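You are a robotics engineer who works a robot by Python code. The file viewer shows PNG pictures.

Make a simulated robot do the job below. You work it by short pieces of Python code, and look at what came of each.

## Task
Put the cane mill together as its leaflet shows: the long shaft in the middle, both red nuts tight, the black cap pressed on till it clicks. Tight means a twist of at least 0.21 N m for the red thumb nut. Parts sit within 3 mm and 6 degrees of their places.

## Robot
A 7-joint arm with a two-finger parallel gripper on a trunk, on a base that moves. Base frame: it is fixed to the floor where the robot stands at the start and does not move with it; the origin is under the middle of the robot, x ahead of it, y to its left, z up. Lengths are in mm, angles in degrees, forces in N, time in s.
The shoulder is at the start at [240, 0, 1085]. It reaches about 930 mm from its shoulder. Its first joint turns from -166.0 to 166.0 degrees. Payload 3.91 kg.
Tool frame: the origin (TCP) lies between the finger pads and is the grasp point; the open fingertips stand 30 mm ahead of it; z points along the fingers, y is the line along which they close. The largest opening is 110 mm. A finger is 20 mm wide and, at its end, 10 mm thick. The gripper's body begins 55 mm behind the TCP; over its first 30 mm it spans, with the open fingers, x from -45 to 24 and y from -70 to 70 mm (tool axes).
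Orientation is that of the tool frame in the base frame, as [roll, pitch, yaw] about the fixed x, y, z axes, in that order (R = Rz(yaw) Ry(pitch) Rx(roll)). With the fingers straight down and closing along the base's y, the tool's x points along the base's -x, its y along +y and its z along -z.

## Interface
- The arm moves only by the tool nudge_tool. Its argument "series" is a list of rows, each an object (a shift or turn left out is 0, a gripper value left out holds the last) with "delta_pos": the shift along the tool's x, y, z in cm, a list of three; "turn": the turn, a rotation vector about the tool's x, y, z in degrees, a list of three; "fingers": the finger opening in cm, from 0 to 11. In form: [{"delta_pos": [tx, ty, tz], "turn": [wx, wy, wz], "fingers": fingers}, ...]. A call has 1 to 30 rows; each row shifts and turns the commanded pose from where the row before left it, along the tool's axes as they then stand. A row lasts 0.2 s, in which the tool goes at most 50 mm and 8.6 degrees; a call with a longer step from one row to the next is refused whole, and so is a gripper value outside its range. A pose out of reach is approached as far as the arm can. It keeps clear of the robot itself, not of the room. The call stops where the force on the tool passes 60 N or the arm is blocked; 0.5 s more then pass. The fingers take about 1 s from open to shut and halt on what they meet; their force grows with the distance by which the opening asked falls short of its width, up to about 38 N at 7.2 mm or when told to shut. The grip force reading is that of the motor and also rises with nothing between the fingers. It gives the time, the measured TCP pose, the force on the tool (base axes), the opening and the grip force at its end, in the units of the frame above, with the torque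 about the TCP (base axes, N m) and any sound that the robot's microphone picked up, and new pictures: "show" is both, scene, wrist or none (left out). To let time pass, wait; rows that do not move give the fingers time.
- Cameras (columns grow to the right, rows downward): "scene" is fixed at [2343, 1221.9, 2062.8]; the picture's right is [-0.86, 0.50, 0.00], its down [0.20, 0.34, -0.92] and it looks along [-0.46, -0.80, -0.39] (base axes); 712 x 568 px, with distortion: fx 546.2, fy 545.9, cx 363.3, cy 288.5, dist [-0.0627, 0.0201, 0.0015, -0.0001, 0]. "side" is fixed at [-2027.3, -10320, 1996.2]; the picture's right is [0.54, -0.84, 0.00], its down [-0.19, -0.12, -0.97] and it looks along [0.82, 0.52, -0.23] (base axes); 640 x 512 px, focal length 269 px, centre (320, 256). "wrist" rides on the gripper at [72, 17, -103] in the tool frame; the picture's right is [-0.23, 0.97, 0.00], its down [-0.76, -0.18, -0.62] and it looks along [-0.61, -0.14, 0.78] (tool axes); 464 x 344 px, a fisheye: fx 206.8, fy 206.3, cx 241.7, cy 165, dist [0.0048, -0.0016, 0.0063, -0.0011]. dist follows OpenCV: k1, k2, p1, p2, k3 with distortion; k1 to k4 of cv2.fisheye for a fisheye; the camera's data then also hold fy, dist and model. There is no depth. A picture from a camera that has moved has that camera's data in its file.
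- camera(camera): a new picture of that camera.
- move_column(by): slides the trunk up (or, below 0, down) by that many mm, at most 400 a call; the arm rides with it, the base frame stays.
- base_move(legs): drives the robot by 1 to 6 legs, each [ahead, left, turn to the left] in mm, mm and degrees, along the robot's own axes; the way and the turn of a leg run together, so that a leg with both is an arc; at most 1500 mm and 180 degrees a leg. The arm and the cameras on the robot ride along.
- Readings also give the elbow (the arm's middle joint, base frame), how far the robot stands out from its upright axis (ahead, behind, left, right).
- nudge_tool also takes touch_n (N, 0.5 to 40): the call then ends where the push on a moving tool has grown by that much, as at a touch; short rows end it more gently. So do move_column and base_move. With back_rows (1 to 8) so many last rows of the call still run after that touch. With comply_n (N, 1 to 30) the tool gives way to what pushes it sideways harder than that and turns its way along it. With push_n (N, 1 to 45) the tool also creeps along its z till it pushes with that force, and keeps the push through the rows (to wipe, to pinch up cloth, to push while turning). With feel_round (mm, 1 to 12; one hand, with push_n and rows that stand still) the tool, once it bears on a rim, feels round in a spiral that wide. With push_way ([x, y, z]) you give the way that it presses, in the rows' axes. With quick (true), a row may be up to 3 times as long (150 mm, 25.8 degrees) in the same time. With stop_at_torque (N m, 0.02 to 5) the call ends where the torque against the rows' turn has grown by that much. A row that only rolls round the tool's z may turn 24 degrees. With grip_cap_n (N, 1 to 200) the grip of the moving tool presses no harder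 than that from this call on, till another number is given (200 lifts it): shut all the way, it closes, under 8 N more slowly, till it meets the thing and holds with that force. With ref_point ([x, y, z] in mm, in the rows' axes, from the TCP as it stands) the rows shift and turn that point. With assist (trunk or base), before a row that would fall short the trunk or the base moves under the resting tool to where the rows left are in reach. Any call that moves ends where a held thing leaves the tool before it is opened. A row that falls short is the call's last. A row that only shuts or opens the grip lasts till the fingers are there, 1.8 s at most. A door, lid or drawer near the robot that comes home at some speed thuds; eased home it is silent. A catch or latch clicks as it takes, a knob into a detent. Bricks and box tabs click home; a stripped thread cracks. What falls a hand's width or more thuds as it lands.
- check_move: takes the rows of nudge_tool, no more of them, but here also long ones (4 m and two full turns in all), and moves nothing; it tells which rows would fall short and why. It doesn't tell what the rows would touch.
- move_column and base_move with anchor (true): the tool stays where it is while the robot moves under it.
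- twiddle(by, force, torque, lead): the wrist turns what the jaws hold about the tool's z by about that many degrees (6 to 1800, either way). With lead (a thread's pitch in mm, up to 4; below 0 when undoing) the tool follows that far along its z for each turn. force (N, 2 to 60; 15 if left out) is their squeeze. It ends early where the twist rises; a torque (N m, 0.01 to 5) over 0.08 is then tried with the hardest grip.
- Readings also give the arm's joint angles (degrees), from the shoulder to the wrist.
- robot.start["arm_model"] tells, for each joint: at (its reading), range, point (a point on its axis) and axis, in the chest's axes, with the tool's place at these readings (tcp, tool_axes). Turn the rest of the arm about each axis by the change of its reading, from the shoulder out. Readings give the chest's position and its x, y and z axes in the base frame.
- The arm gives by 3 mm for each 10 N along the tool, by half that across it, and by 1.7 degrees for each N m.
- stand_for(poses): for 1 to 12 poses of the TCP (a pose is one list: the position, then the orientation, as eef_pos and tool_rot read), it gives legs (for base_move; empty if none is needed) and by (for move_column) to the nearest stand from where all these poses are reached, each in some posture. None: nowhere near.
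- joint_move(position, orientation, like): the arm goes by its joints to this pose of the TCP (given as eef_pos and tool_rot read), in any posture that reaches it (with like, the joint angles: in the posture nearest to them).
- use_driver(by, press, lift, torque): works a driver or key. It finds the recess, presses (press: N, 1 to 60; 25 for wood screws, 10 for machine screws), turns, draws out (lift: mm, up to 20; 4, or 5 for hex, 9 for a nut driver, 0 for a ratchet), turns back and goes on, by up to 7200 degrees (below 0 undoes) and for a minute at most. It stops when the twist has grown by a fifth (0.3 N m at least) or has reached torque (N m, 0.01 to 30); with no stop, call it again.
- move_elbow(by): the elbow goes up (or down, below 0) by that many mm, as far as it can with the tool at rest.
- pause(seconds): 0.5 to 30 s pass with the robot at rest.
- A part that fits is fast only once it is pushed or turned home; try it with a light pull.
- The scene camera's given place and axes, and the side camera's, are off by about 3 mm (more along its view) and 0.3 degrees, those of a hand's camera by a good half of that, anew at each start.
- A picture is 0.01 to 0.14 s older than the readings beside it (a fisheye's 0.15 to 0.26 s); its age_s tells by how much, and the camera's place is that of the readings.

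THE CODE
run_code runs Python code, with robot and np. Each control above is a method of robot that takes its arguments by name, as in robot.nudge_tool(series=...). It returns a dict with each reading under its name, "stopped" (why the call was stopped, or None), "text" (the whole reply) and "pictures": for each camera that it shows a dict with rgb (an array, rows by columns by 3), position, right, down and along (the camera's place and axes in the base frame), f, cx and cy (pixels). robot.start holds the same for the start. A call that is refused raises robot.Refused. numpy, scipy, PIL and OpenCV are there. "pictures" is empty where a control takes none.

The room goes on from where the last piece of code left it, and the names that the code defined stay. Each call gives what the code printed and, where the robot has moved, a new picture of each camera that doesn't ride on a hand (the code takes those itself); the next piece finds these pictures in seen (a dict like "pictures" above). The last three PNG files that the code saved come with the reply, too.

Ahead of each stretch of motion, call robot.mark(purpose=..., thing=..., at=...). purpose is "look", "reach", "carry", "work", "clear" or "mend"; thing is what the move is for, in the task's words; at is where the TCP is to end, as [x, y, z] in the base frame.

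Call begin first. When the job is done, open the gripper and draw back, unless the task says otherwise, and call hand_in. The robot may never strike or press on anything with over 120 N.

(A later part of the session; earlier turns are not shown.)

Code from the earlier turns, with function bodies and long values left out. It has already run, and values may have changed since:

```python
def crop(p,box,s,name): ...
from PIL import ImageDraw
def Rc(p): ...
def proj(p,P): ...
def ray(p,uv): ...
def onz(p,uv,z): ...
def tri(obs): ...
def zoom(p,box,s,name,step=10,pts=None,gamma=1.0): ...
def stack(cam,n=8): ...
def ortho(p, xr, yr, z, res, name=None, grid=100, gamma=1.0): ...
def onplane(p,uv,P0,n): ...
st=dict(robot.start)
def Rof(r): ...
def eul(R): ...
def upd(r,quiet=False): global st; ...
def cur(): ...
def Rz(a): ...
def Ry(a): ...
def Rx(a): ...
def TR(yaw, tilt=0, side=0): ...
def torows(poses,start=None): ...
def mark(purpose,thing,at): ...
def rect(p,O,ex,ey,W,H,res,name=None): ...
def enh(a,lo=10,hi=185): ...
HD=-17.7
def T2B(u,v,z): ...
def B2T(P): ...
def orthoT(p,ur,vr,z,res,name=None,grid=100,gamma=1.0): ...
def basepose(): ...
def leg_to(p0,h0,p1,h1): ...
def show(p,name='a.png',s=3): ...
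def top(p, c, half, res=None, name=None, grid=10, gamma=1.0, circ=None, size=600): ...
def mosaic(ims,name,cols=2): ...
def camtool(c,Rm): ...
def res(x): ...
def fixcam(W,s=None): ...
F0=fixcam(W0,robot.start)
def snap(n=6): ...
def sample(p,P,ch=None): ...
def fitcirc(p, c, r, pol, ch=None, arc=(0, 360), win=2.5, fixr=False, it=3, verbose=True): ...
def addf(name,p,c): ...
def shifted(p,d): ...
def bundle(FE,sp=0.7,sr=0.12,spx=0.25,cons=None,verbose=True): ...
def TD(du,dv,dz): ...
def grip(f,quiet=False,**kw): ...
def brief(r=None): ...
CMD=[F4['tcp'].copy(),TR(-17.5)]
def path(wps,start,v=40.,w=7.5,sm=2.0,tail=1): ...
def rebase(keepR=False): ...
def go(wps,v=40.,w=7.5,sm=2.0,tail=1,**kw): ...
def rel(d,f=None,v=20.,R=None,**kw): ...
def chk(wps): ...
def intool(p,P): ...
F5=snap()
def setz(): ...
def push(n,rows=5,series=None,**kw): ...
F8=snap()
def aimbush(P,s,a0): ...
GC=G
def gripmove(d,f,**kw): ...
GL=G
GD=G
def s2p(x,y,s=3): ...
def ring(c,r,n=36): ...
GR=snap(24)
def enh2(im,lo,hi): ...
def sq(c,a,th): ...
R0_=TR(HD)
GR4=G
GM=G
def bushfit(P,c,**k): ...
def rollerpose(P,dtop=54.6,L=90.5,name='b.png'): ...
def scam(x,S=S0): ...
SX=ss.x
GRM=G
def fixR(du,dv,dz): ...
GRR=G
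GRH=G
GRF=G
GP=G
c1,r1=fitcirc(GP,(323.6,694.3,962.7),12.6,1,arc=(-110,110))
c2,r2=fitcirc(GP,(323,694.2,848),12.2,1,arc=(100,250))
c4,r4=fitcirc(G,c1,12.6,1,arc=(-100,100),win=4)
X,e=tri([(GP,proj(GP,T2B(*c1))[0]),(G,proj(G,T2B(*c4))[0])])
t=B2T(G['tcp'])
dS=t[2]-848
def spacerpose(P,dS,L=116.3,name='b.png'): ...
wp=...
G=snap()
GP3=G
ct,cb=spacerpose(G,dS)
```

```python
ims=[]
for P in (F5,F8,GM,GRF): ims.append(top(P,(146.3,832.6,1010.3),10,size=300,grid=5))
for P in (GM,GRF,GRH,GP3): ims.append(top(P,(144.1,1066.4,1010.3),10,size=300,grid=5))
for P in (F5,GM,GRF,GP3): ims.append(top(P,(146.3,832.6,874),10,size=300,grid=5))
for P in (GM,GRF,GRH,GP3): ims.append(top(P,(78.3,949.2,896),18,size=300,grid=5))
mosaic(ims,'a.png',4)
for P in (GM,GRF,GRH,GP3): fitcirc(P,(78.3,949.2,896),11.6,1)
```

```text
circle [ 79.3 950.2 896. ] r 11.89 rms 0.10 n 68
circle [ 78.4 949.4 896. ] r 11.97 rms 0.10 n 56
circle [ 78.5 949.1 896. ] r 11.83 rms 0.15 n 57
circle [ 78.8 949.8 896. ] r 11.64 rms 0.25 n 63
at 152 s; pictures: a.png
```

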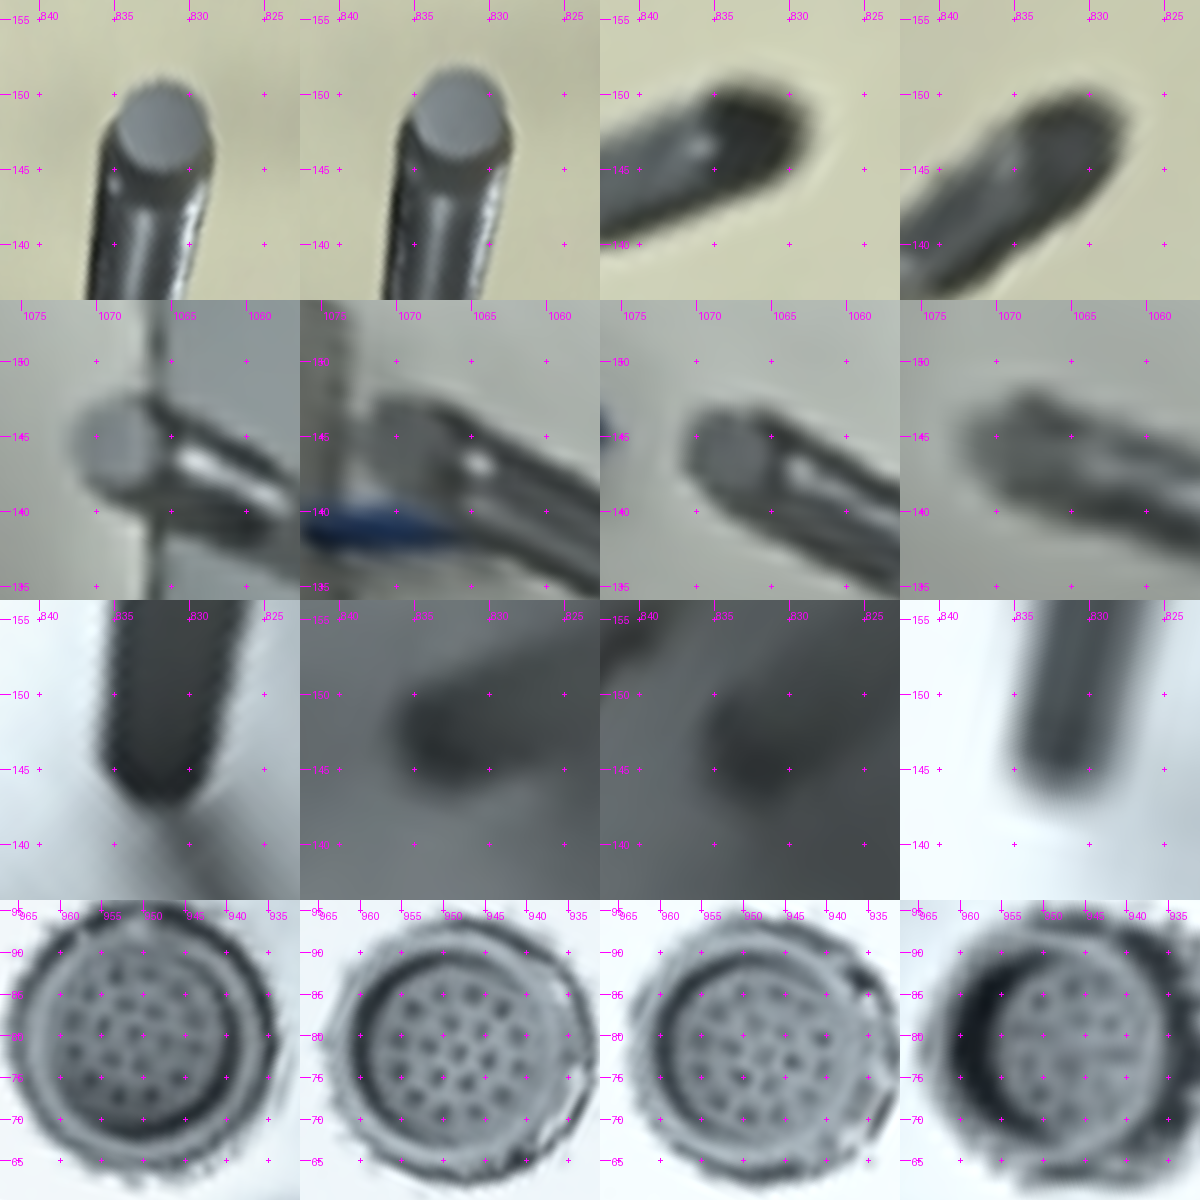

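```python
rel((-1.2,-0.9,-32),v=14,tail=0)
r=rel((0,0,-24),v=4,sm=0,tail=0,touch_n=4)
if r['stopped']: setz()
else:
    r=go([(CMD[0]+[0,0,-105],None,None,25),(CMD[0]+[0,0,-126],None,None,4)],sm=0,tail=1,touch_n=6)
    if r['stopped']: setz()
G=snap(); print(B2T(G['tcp'])); show(G); ct,cb=spacerpose(G,dS)
```

```text
t 153.1 T [ 145.1  832.2 1138. ] rot [179.7, 0.0, 162.3] F [ 0.6 -0.8 -0.7] M [-0.02, -0.02, -0.01] open 24.4 grip 35.4 stop None q [6.0, 116.2, -70.8, 102.1, -59.8, 101.0, -76.1] elbow [ 201.3  484.1 1255.3]
   err [-0.7  0.3 -2. ] [ 0.3  0.  -0. ]
t 154.7 T [ 144.1  831.6 1114.8] rot [179.5, 0.5, 162.3] F [ 1.2  0.6 -0.6] M [-0.01, -0.23, 0.02] open 24.4 grip 35.8 stop None q [6.5, 114.7, -72.3, 104.9, -61.7, 98.9, -75.2] elbow [ 204.6  483.2 1244. ]
   err [-1.7 -0.3 -1.2] [ 0.5 -0.5  0. ]
  >> stopped in row 3: the force on the tool changed by as much as was asked; the commanded pose now lies on the row's line, as far along as the tool got
STOPPED stopped in row 3: the force on the tool changed by as much as was asked; the commanded pose now lies on the row's line, as far along as the tool got
t 158.1 T [ 146.5  831.1 1054.2] rot [179.3, 0.6, 162.2] F [ 2.9  2.8 -1.1] M [0.08, -0.16, 0.02] open 24.4 grip 36.4 stop stopped in row 3: the force on the tool changed by as much as was asked; the commanded pose now lies on the row's line, as far along as the tool got q [7.3, 110.6, -77.2, 110.6, -67.0, 93.6, -73.1] elbow [ 215.1  479.1 1220.8]
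   err [ 0.7 -0.8 64.2] [ 0.7 -0.6 -0.1]
[ 146.2  830.4 1055.1]
spacer top [ 147.5  830.3 1050.6] in tool [-1.2 -0.1  4.5] bottom [147.9 831.5 934.4] in tool [ -0.6  -0.4 120.8]
at 158 s; pictures: scene, side, a.png
```

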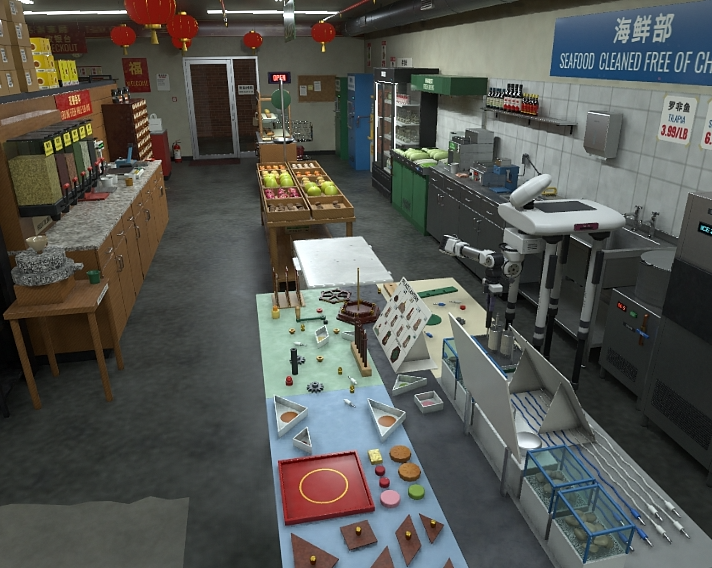

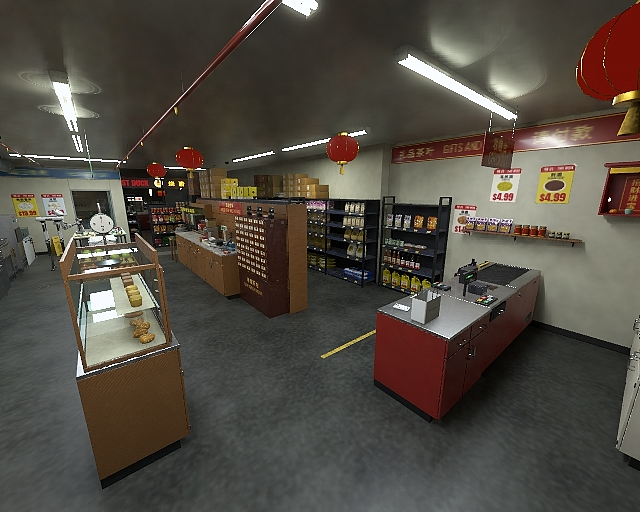

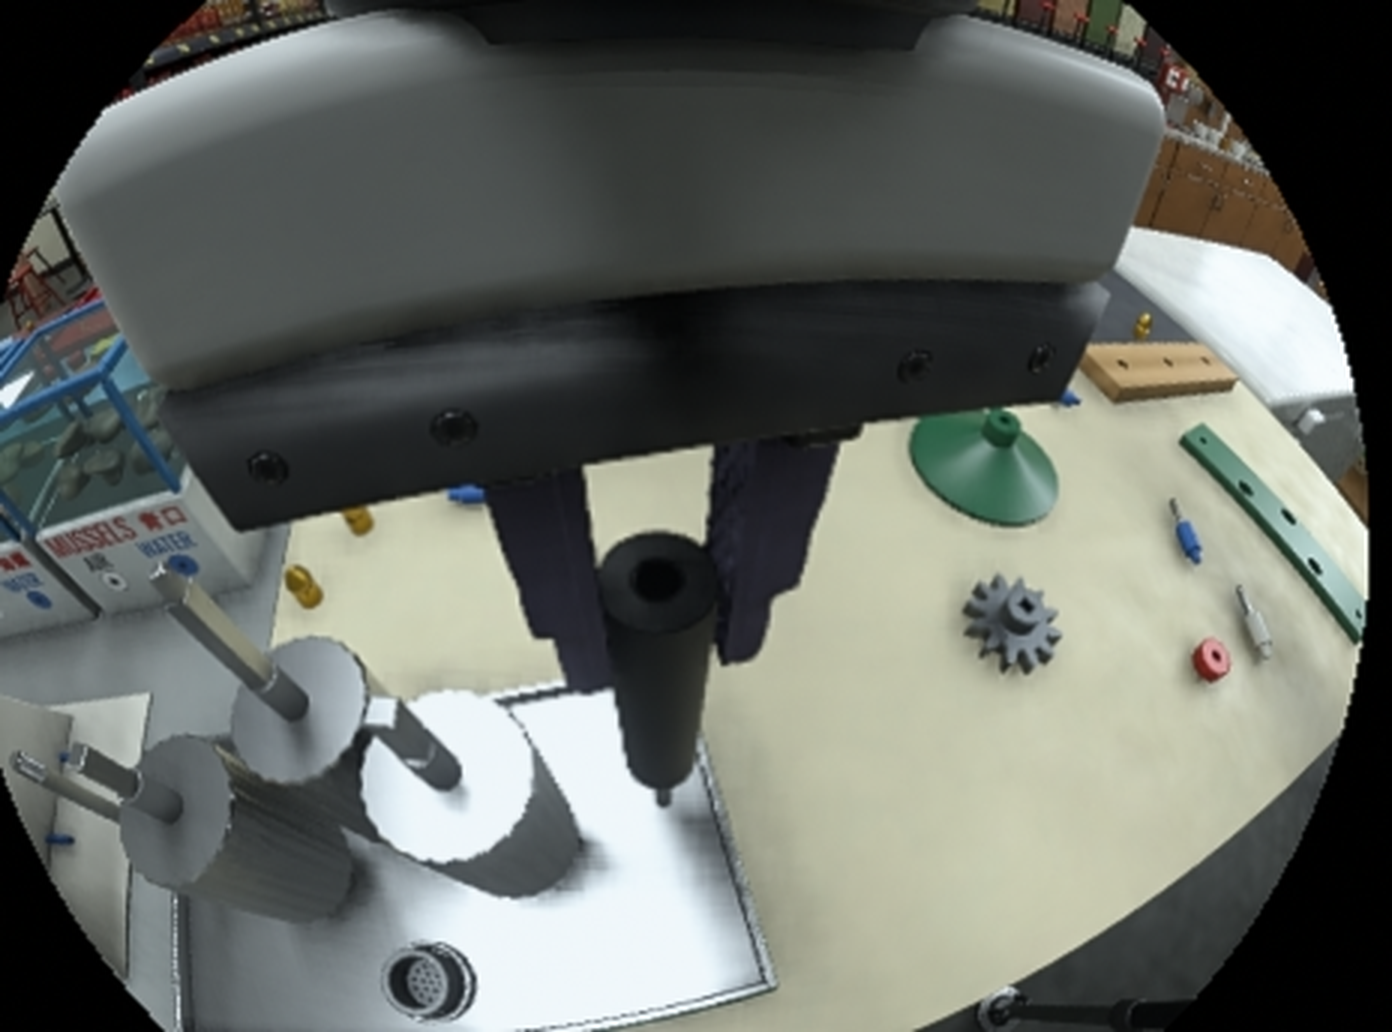

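```python
r=go([(CMD[0]+TD(0.9,1.1,-8),None,None,8),(CMD[0]+TD(0.9,1.1,-50),None,None,15),(CMD[0]+TD(0.9,1.1,-66),None,None,4)],sm=0,tail=1,touch_n=12)
if r['stopped']: setz()
G=snap(); GP4=G; print(B2T(G['tcp'])); show(G); ct,cb=spacerpose(G,dS)
```

```text
>> stopped in row 9: the force on the tool changed by as much as was asked; the commanded pose now lies on the row's line, as far along as the tool got
STOPPED stopped in row 9: the force on the tool changed by as much as was asked; the commanded pose now lies on the row's line, as far along as the tool got
t 161.8 T [145.2 832.6 991.6] rot [180.0, -0.1, 162.2] F [-0.6 -1.2  0.7] M [0.0, 0.01, 0.01] open 24.4 grip 35.7 stop stopped in row 9: the force on the tool changed by as much as was asked; the commanded pose now lies on the row's line, as far along as the tool got q [6.5, 106.5, -83.6, 113.6, -72.4, 89.1, -71.7] elbow [ 225.1  479.8 1191.7]
   err [-1.5 -0.4  3.4] [ 0.   0.1 -0.1]
[146.2 832.6 992.3]
spacer top [147.5 832.3 987.9] in tool [-1.3 -0.3  4.5] bottom [146.6 832.3 871.6] in tool [ -0.5  -0.4 120.8]
at 162 s; pictures: scene, side, a.png
```

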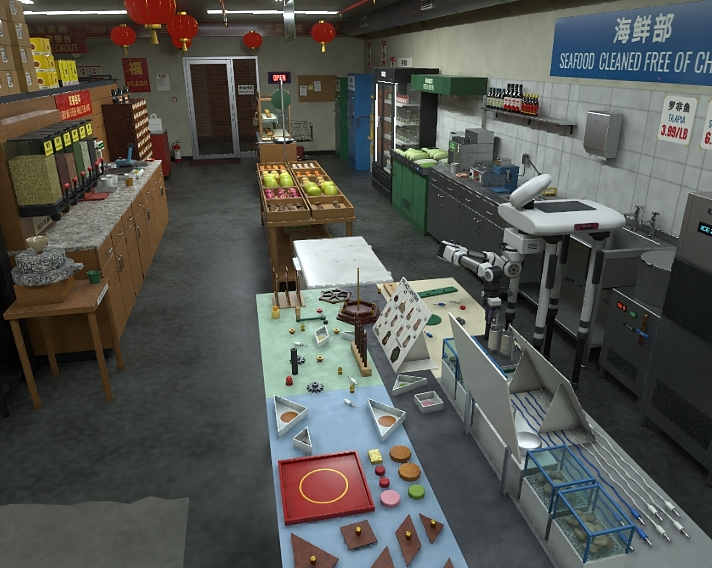

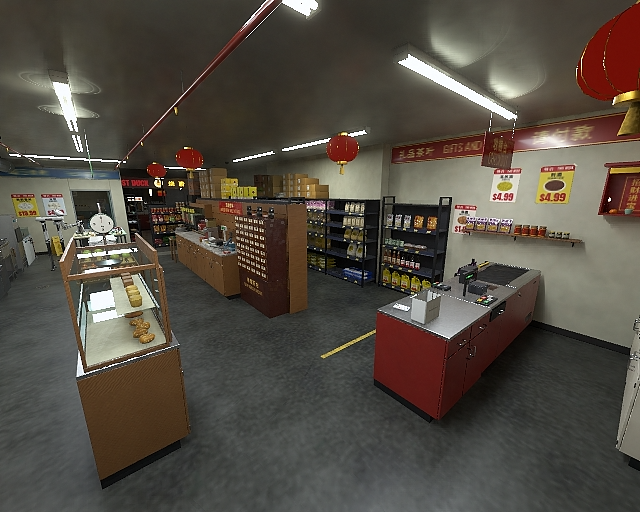

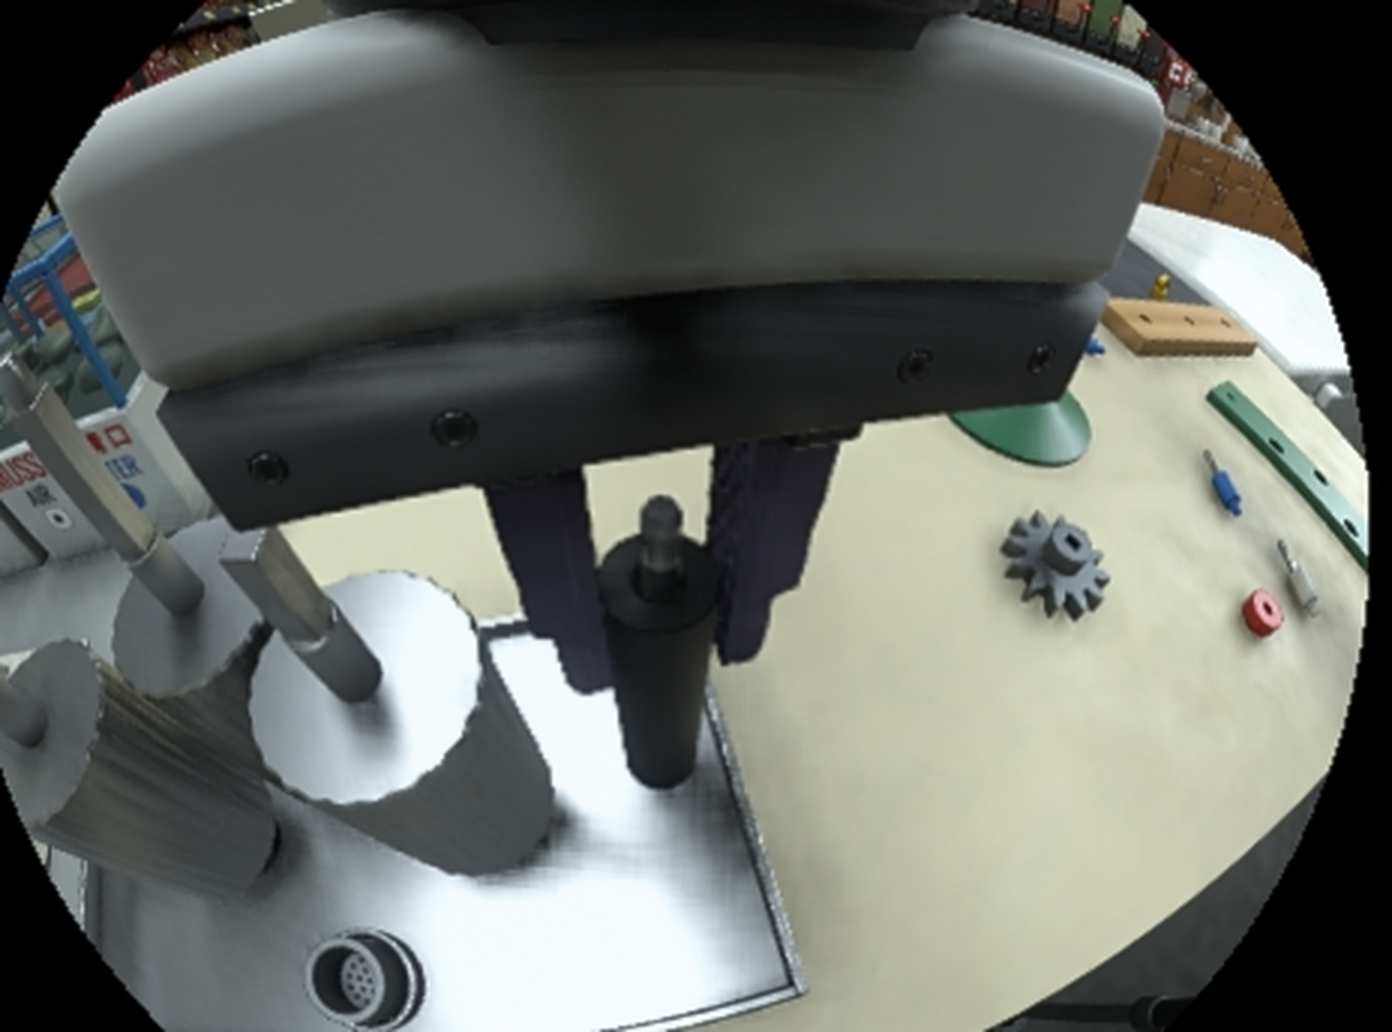

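```python
def floormap(P,name,ur=(-1400,3200),vr=(-1500,4200),res=5,gamma=0.55):
    im=orthoT(P,ur,vr,0,res,None,500,gamma); d=ImageDraw.Draw(im)
    f=lambda u,v:((vr[1]-v)/res,(ur[1]-u)/res)
    d.polygon([f(0,0),f(0,2135),f(1172,2135),f(1172,0)],outline=(0,255,255)); im.save(name); return im
floormap(F0,'a.png'); floormap(scam(SX),'b.png'); floormap(GL,'c.png');
```

```text
code8:12: RuntimeWarning: overflow encountered in cast
  uv=proj(p,P).astype(np.float32)
at 162 s; pictures: a.png, b.png, c.png
```

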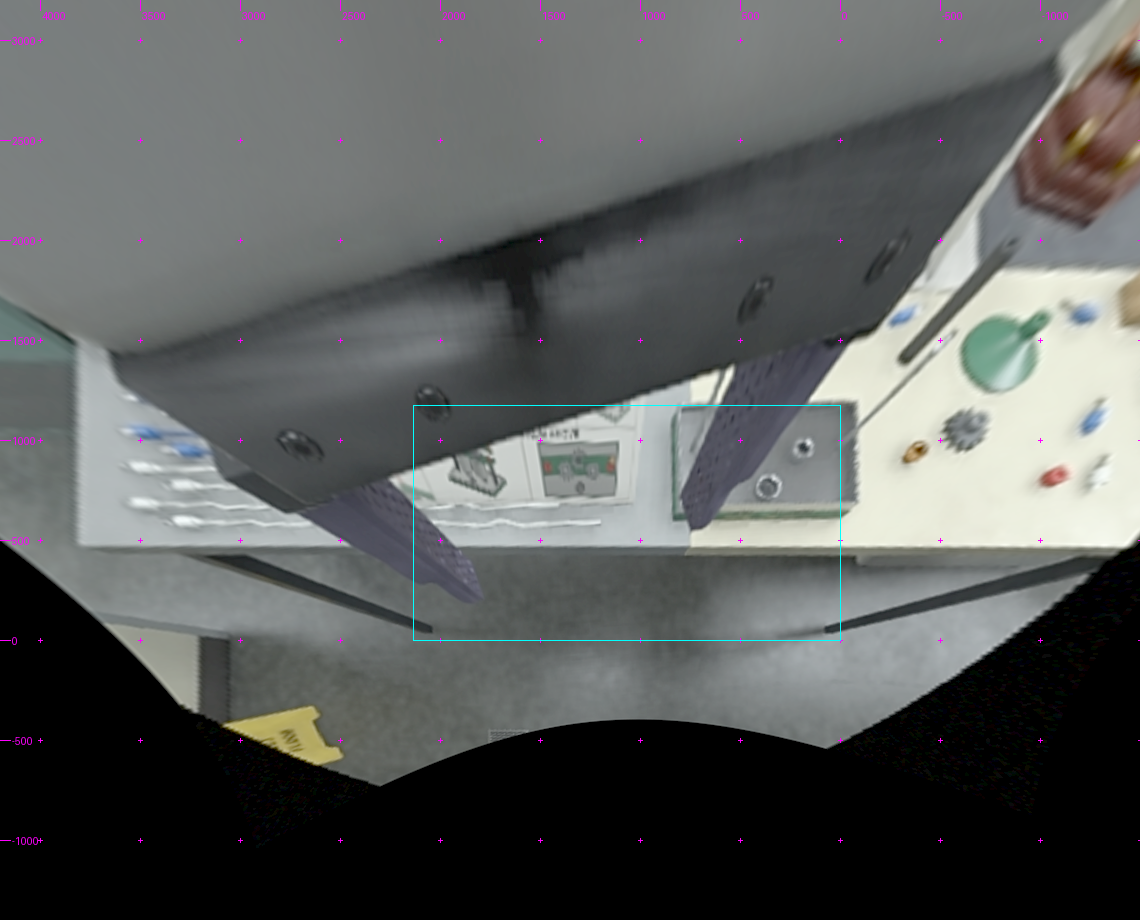

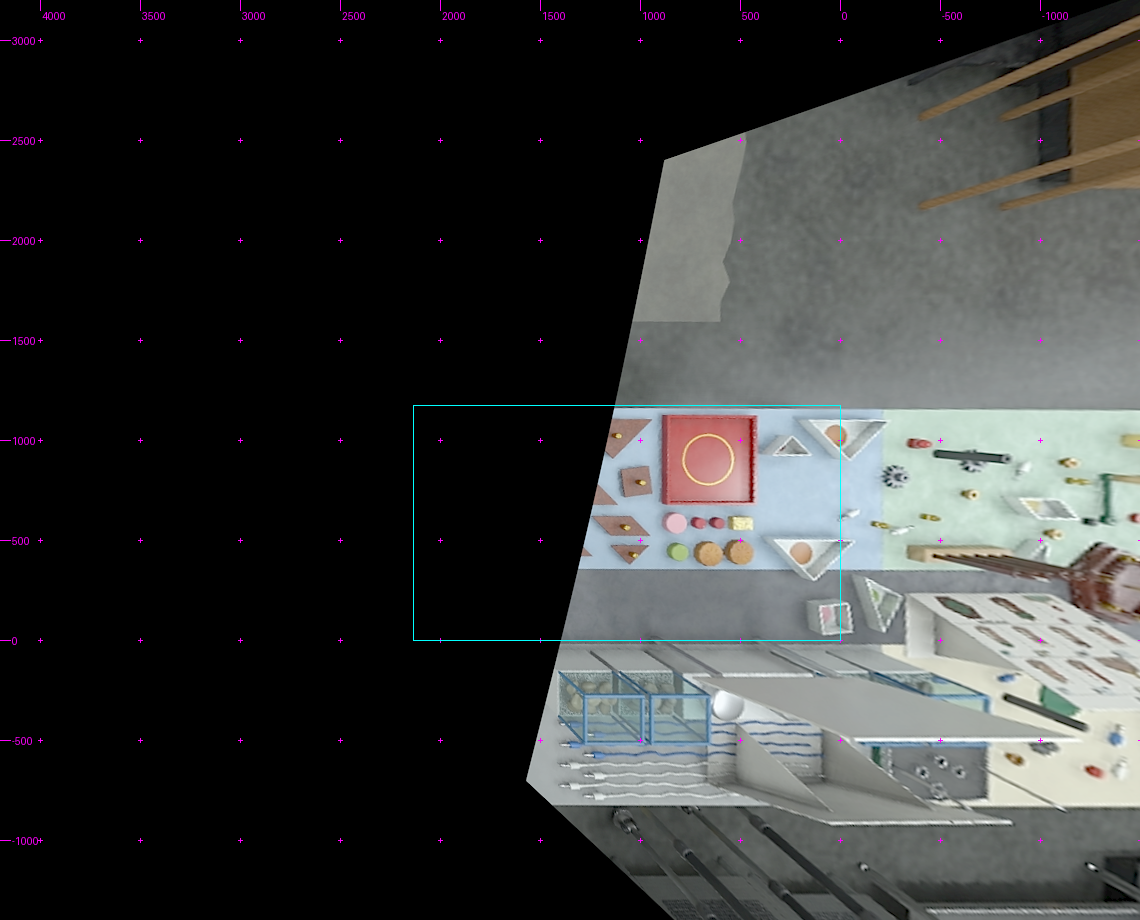

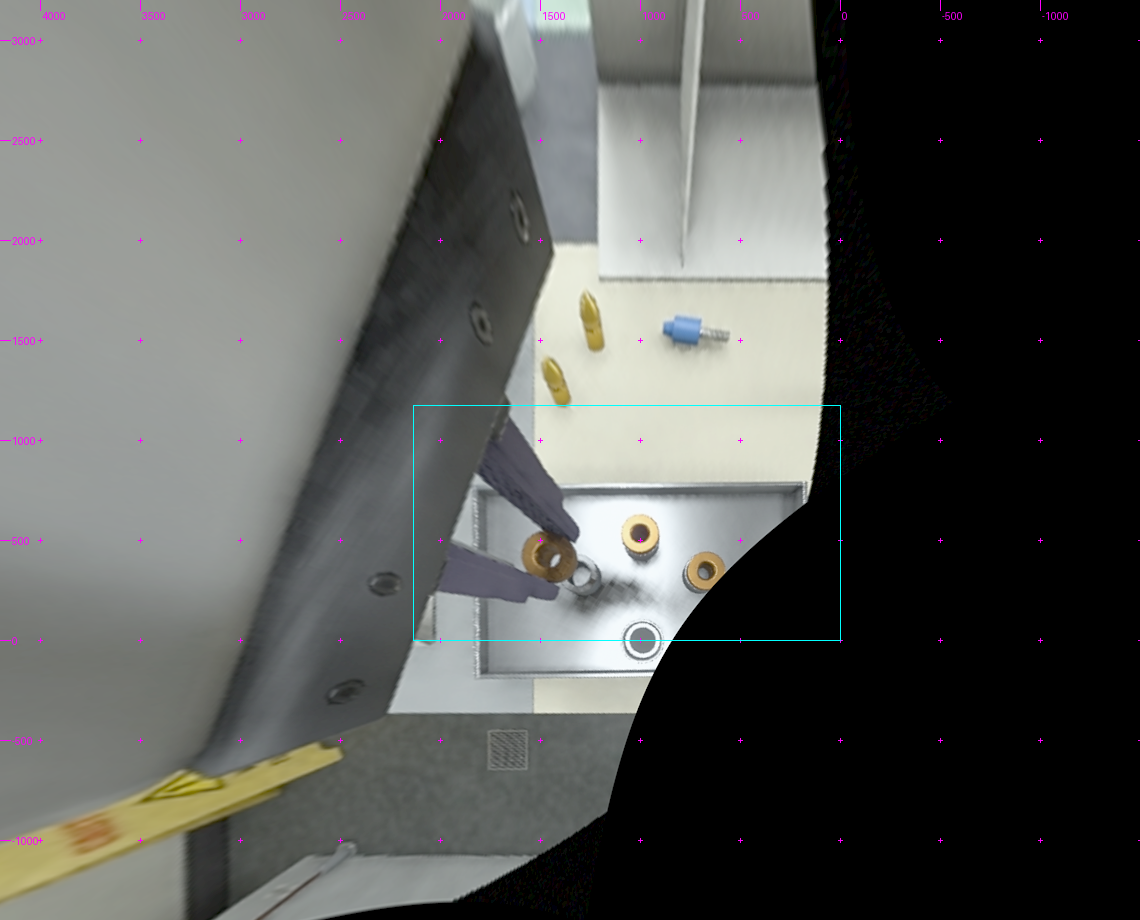

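```python
zoom(scam(SX),(230,130,430,310),6,'a.png',step=10,gamma=0.6)
zoom(GP3,(0,130,130,290),7,'b.png',step=10,gamma=0.7)
zoom(GC,(20,130,180,310),6,'c.png',step=10,gamma=0.6)
```

```text
at 162 s; pictures: a.png, b.png, c.png
```

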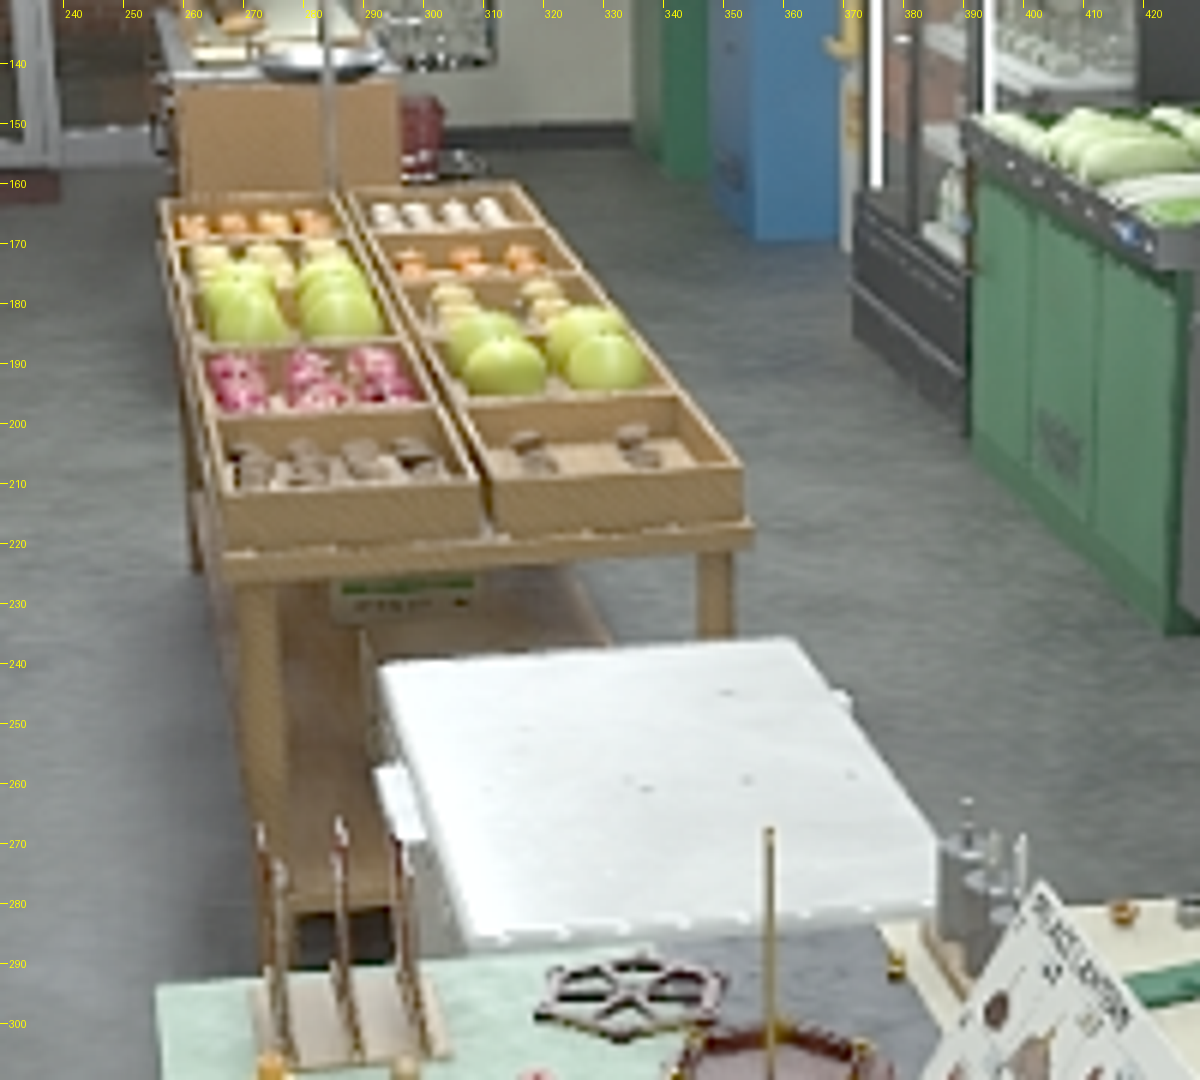

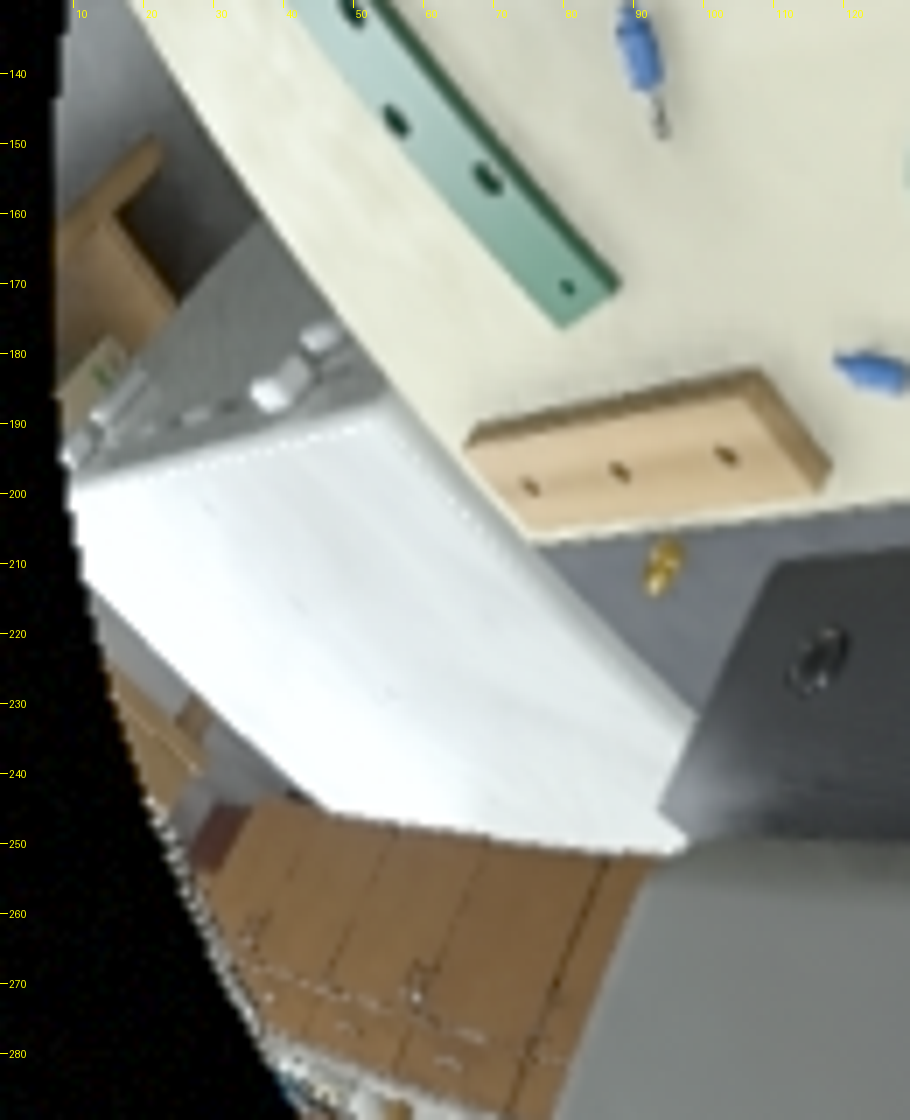

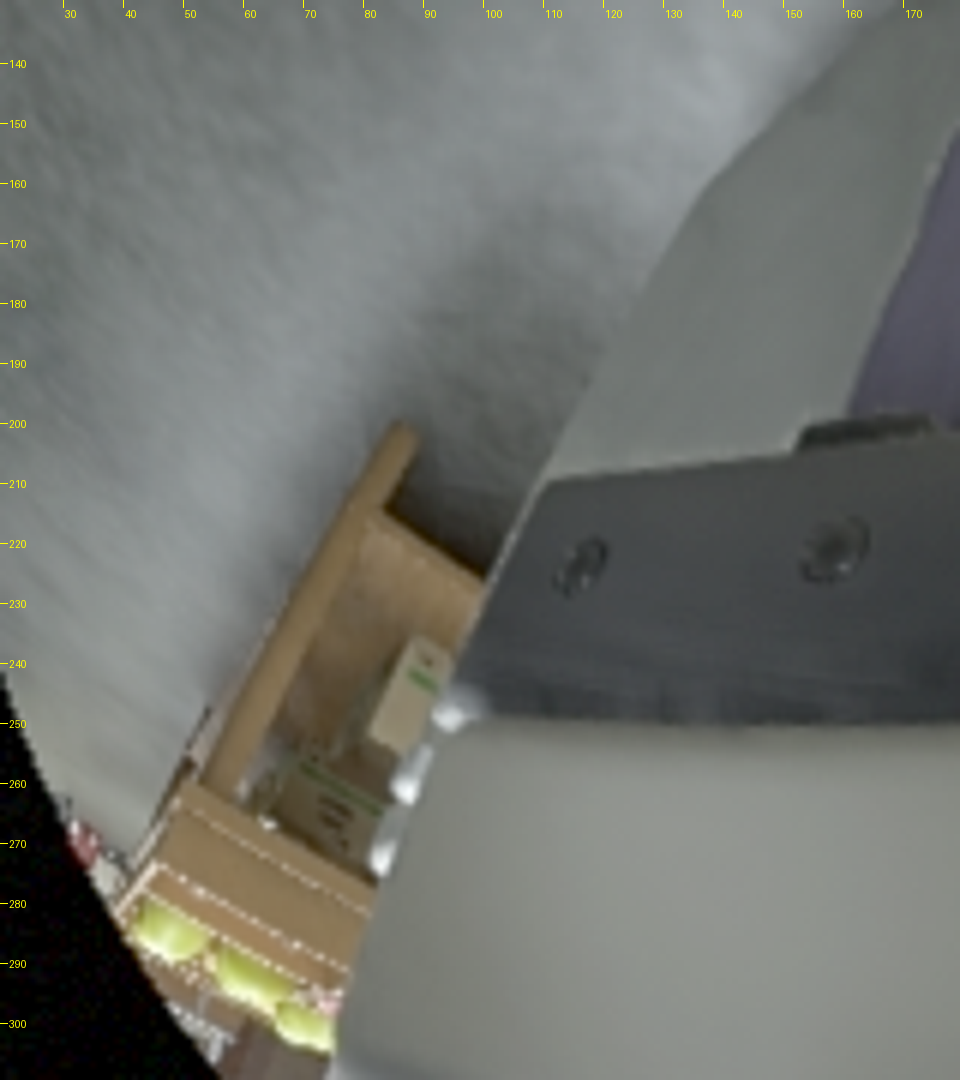

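```python
SC=scam(SX)
print('stand leg',B2T(onz(GC,(86.5,200.5),0)),B2T(onz(GP3,(22,150),0)),B2T(onz(GR,s2p(1090,405),0)))
X,e=tri([(SC,(354.5,216.5)),(GC,(51,260))]); print('stand corner',B2T(X),e)
X,e=tri([(SC,(361.5,236)),(GP3,(10,202))]); print('cooler far near-side corner',B2T(X),e)
X,e=tri([(SC,(292.5,240)),(GP3,(46,245))]); print('cooler far corner',B2T(X),e); zc=X[2]
print([B2T(onz(SC,q,zc)) for q in [(361.5,236),(292.5,240),(308,285),(389,277)]])
print('stand', [B2T(onz(SC,q,800)) for q in [(354.5,216.5),(266.5,221.5),(256,168),(316,165)]],B2T(onz(SC,(261.5,225),0)))
print('cooler base',B2T(onz(GC,(137,160.5),0)))
for nm,P,uvs in [('F0',F0,[(421.5,27),(424.5,64),(439,113),(356,89)]),('F5',F5,[s2p(120,548),s2p(176,487),s2p(72,520)]),('GL',GL,[s2p(180,513),s2p(128,472)]),('GD',GD,[s2p(42,686),s2p(84,600),s2p(100,462)])]:
    print(nm,[B2T(onz(P,uv,0))[:2].round() for uv in uvs])
print('table end',B2T(onz(F0,(452,159),848)))
print('herb counter', [B2T(onz(SC,q,0)).round() for q in [(128,342),(167,243),(123,371),(103,405),(36,410),(424,236),(391,202),(473,272),(500,293)]])
```

```text
stand leg [  253.9 -1873.6     0. ] [  264.3 -1856.5     0. ] [  235.2 -1906.      0. ]
stand corner [  217.3 -1838.9   721.8] [array([-0.6,  1.7]), array([-1.4,  1.1])]
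cooler far near-side corner [ 376.9 -798.2  858.1] [array([-0.2,  3.1]), array([-2.2,  2.1])]
cooler far corner [ 859.4 -936.5  844.6] [array([ 0.1, -0.3]), array([ 0.2, -0.1])]
[array([ 350. , -914.3,  844.6]), array([ 860.3, -930.3,  844.6]), array([858.5, -54.8, 844.6]), array([365.4, -73.8, 844.6])]
stand [array([  257.5, -1615.8,   800. ]), array([ 1011. , -1627.3,   800. ]), array([ 1000. , -4138.5,   800. ]), array([  234.3, -4166.6,   800. ])] [  976.3 -4323.5     0. ]
cooler base [ 355.8 -955.     0. ]
F0 [array([-585., 2483.]), array([-325., 2624.]), array([  20., 3067.]), array([  43., 2043.])]
F5 [array([-584., 2495.]), array([-347., 2602.]), array([-787., 2820.])]
GL [array([-567., 2478.]), array([-796., 2850.])]
GD [array([-587., 2493.]), array([-338., 2626.]), array([ -55., 3246.])]
table end [   7.5 2113.4  848. ]
herb counter [array([ 2183., -1227.,     0.]), array([ 2148., -3802.,     0.]), array([2145., -771.,    0.]), array([2200., -352.,    0.]), array([2620., -382.,    0.]), array([ -997., -3375.,     0.]), array([-1057., -5169.,     0.]), array([-1100., -2067.,     0.]), array([-1132., -1492.,     0.])]
at 162 s; pictures: none, as the robot has not moved
```

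```python
mosaic([orthoT(GRR,(380,800),(-60,420),848,0.7,grid=50,gamma=0.7),orthoT(GRM,(380,800),(-60,420),848,0.7,grid=50,gamma=0.7),orthoT(GR,(380,1000),(100,720),848,0.9,grid=50,gamma=0.7),orthoT(GR4,(380,800),(-60,420),848,0.7,grid=50,gamma=0.7)],'a.png')
orthoT(SC,(440,1200),(-30,1100),850,0.8,'b.png',grid=50)
sh=B2T(np.array(st['chest position'])+np.array(st['chest axes'][0])*100); print('shoulder',sh)
for tilt,z in [(0,889),(10,885),(20,882)]:
    for D in (700,712,720,735,750,770,785):
        ps=[(T2B(300,480,1100),TR(HD,tilt),None),(T2B(sh[0]+D,sh[1],z),TR(HD,tilt),None)]
        r=robot.check_move(series=torows(ps,CMD)); print(tilt,D,r['text'][:110])
        if 'every row' not in r['text']: break
```

```text
shoulder [-119.2  482.7 1084.5]
0 700 every row is in reach
0 712 every row is in reach
0 720 every row is in reach
0 735 would fall short: row 2 (row 2: joint 7 at its end (1 is at the shoulder); short by 15.0 mm and 0.0 degrees; n
10 700 every row is in reach
10 712 every row is in reach
10 720 every row is in reach
10 735 every row is in reach
10 750 every row is in reach
10 770 would fall short: row 2 (row 2: joint 7 at its end (1 is at the shoulder); short by 16.0 mm and 0.0 degrees; n
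20 700 every row is in reach
20 712 every row is in reach
20 720 every row is in reach
20 735 every row is in reach
20 750 every row is in reach
20 770 every row is in reach
20 785 every row is in reach
at 162 s; pictures: scene, side, a.png, b.png
```

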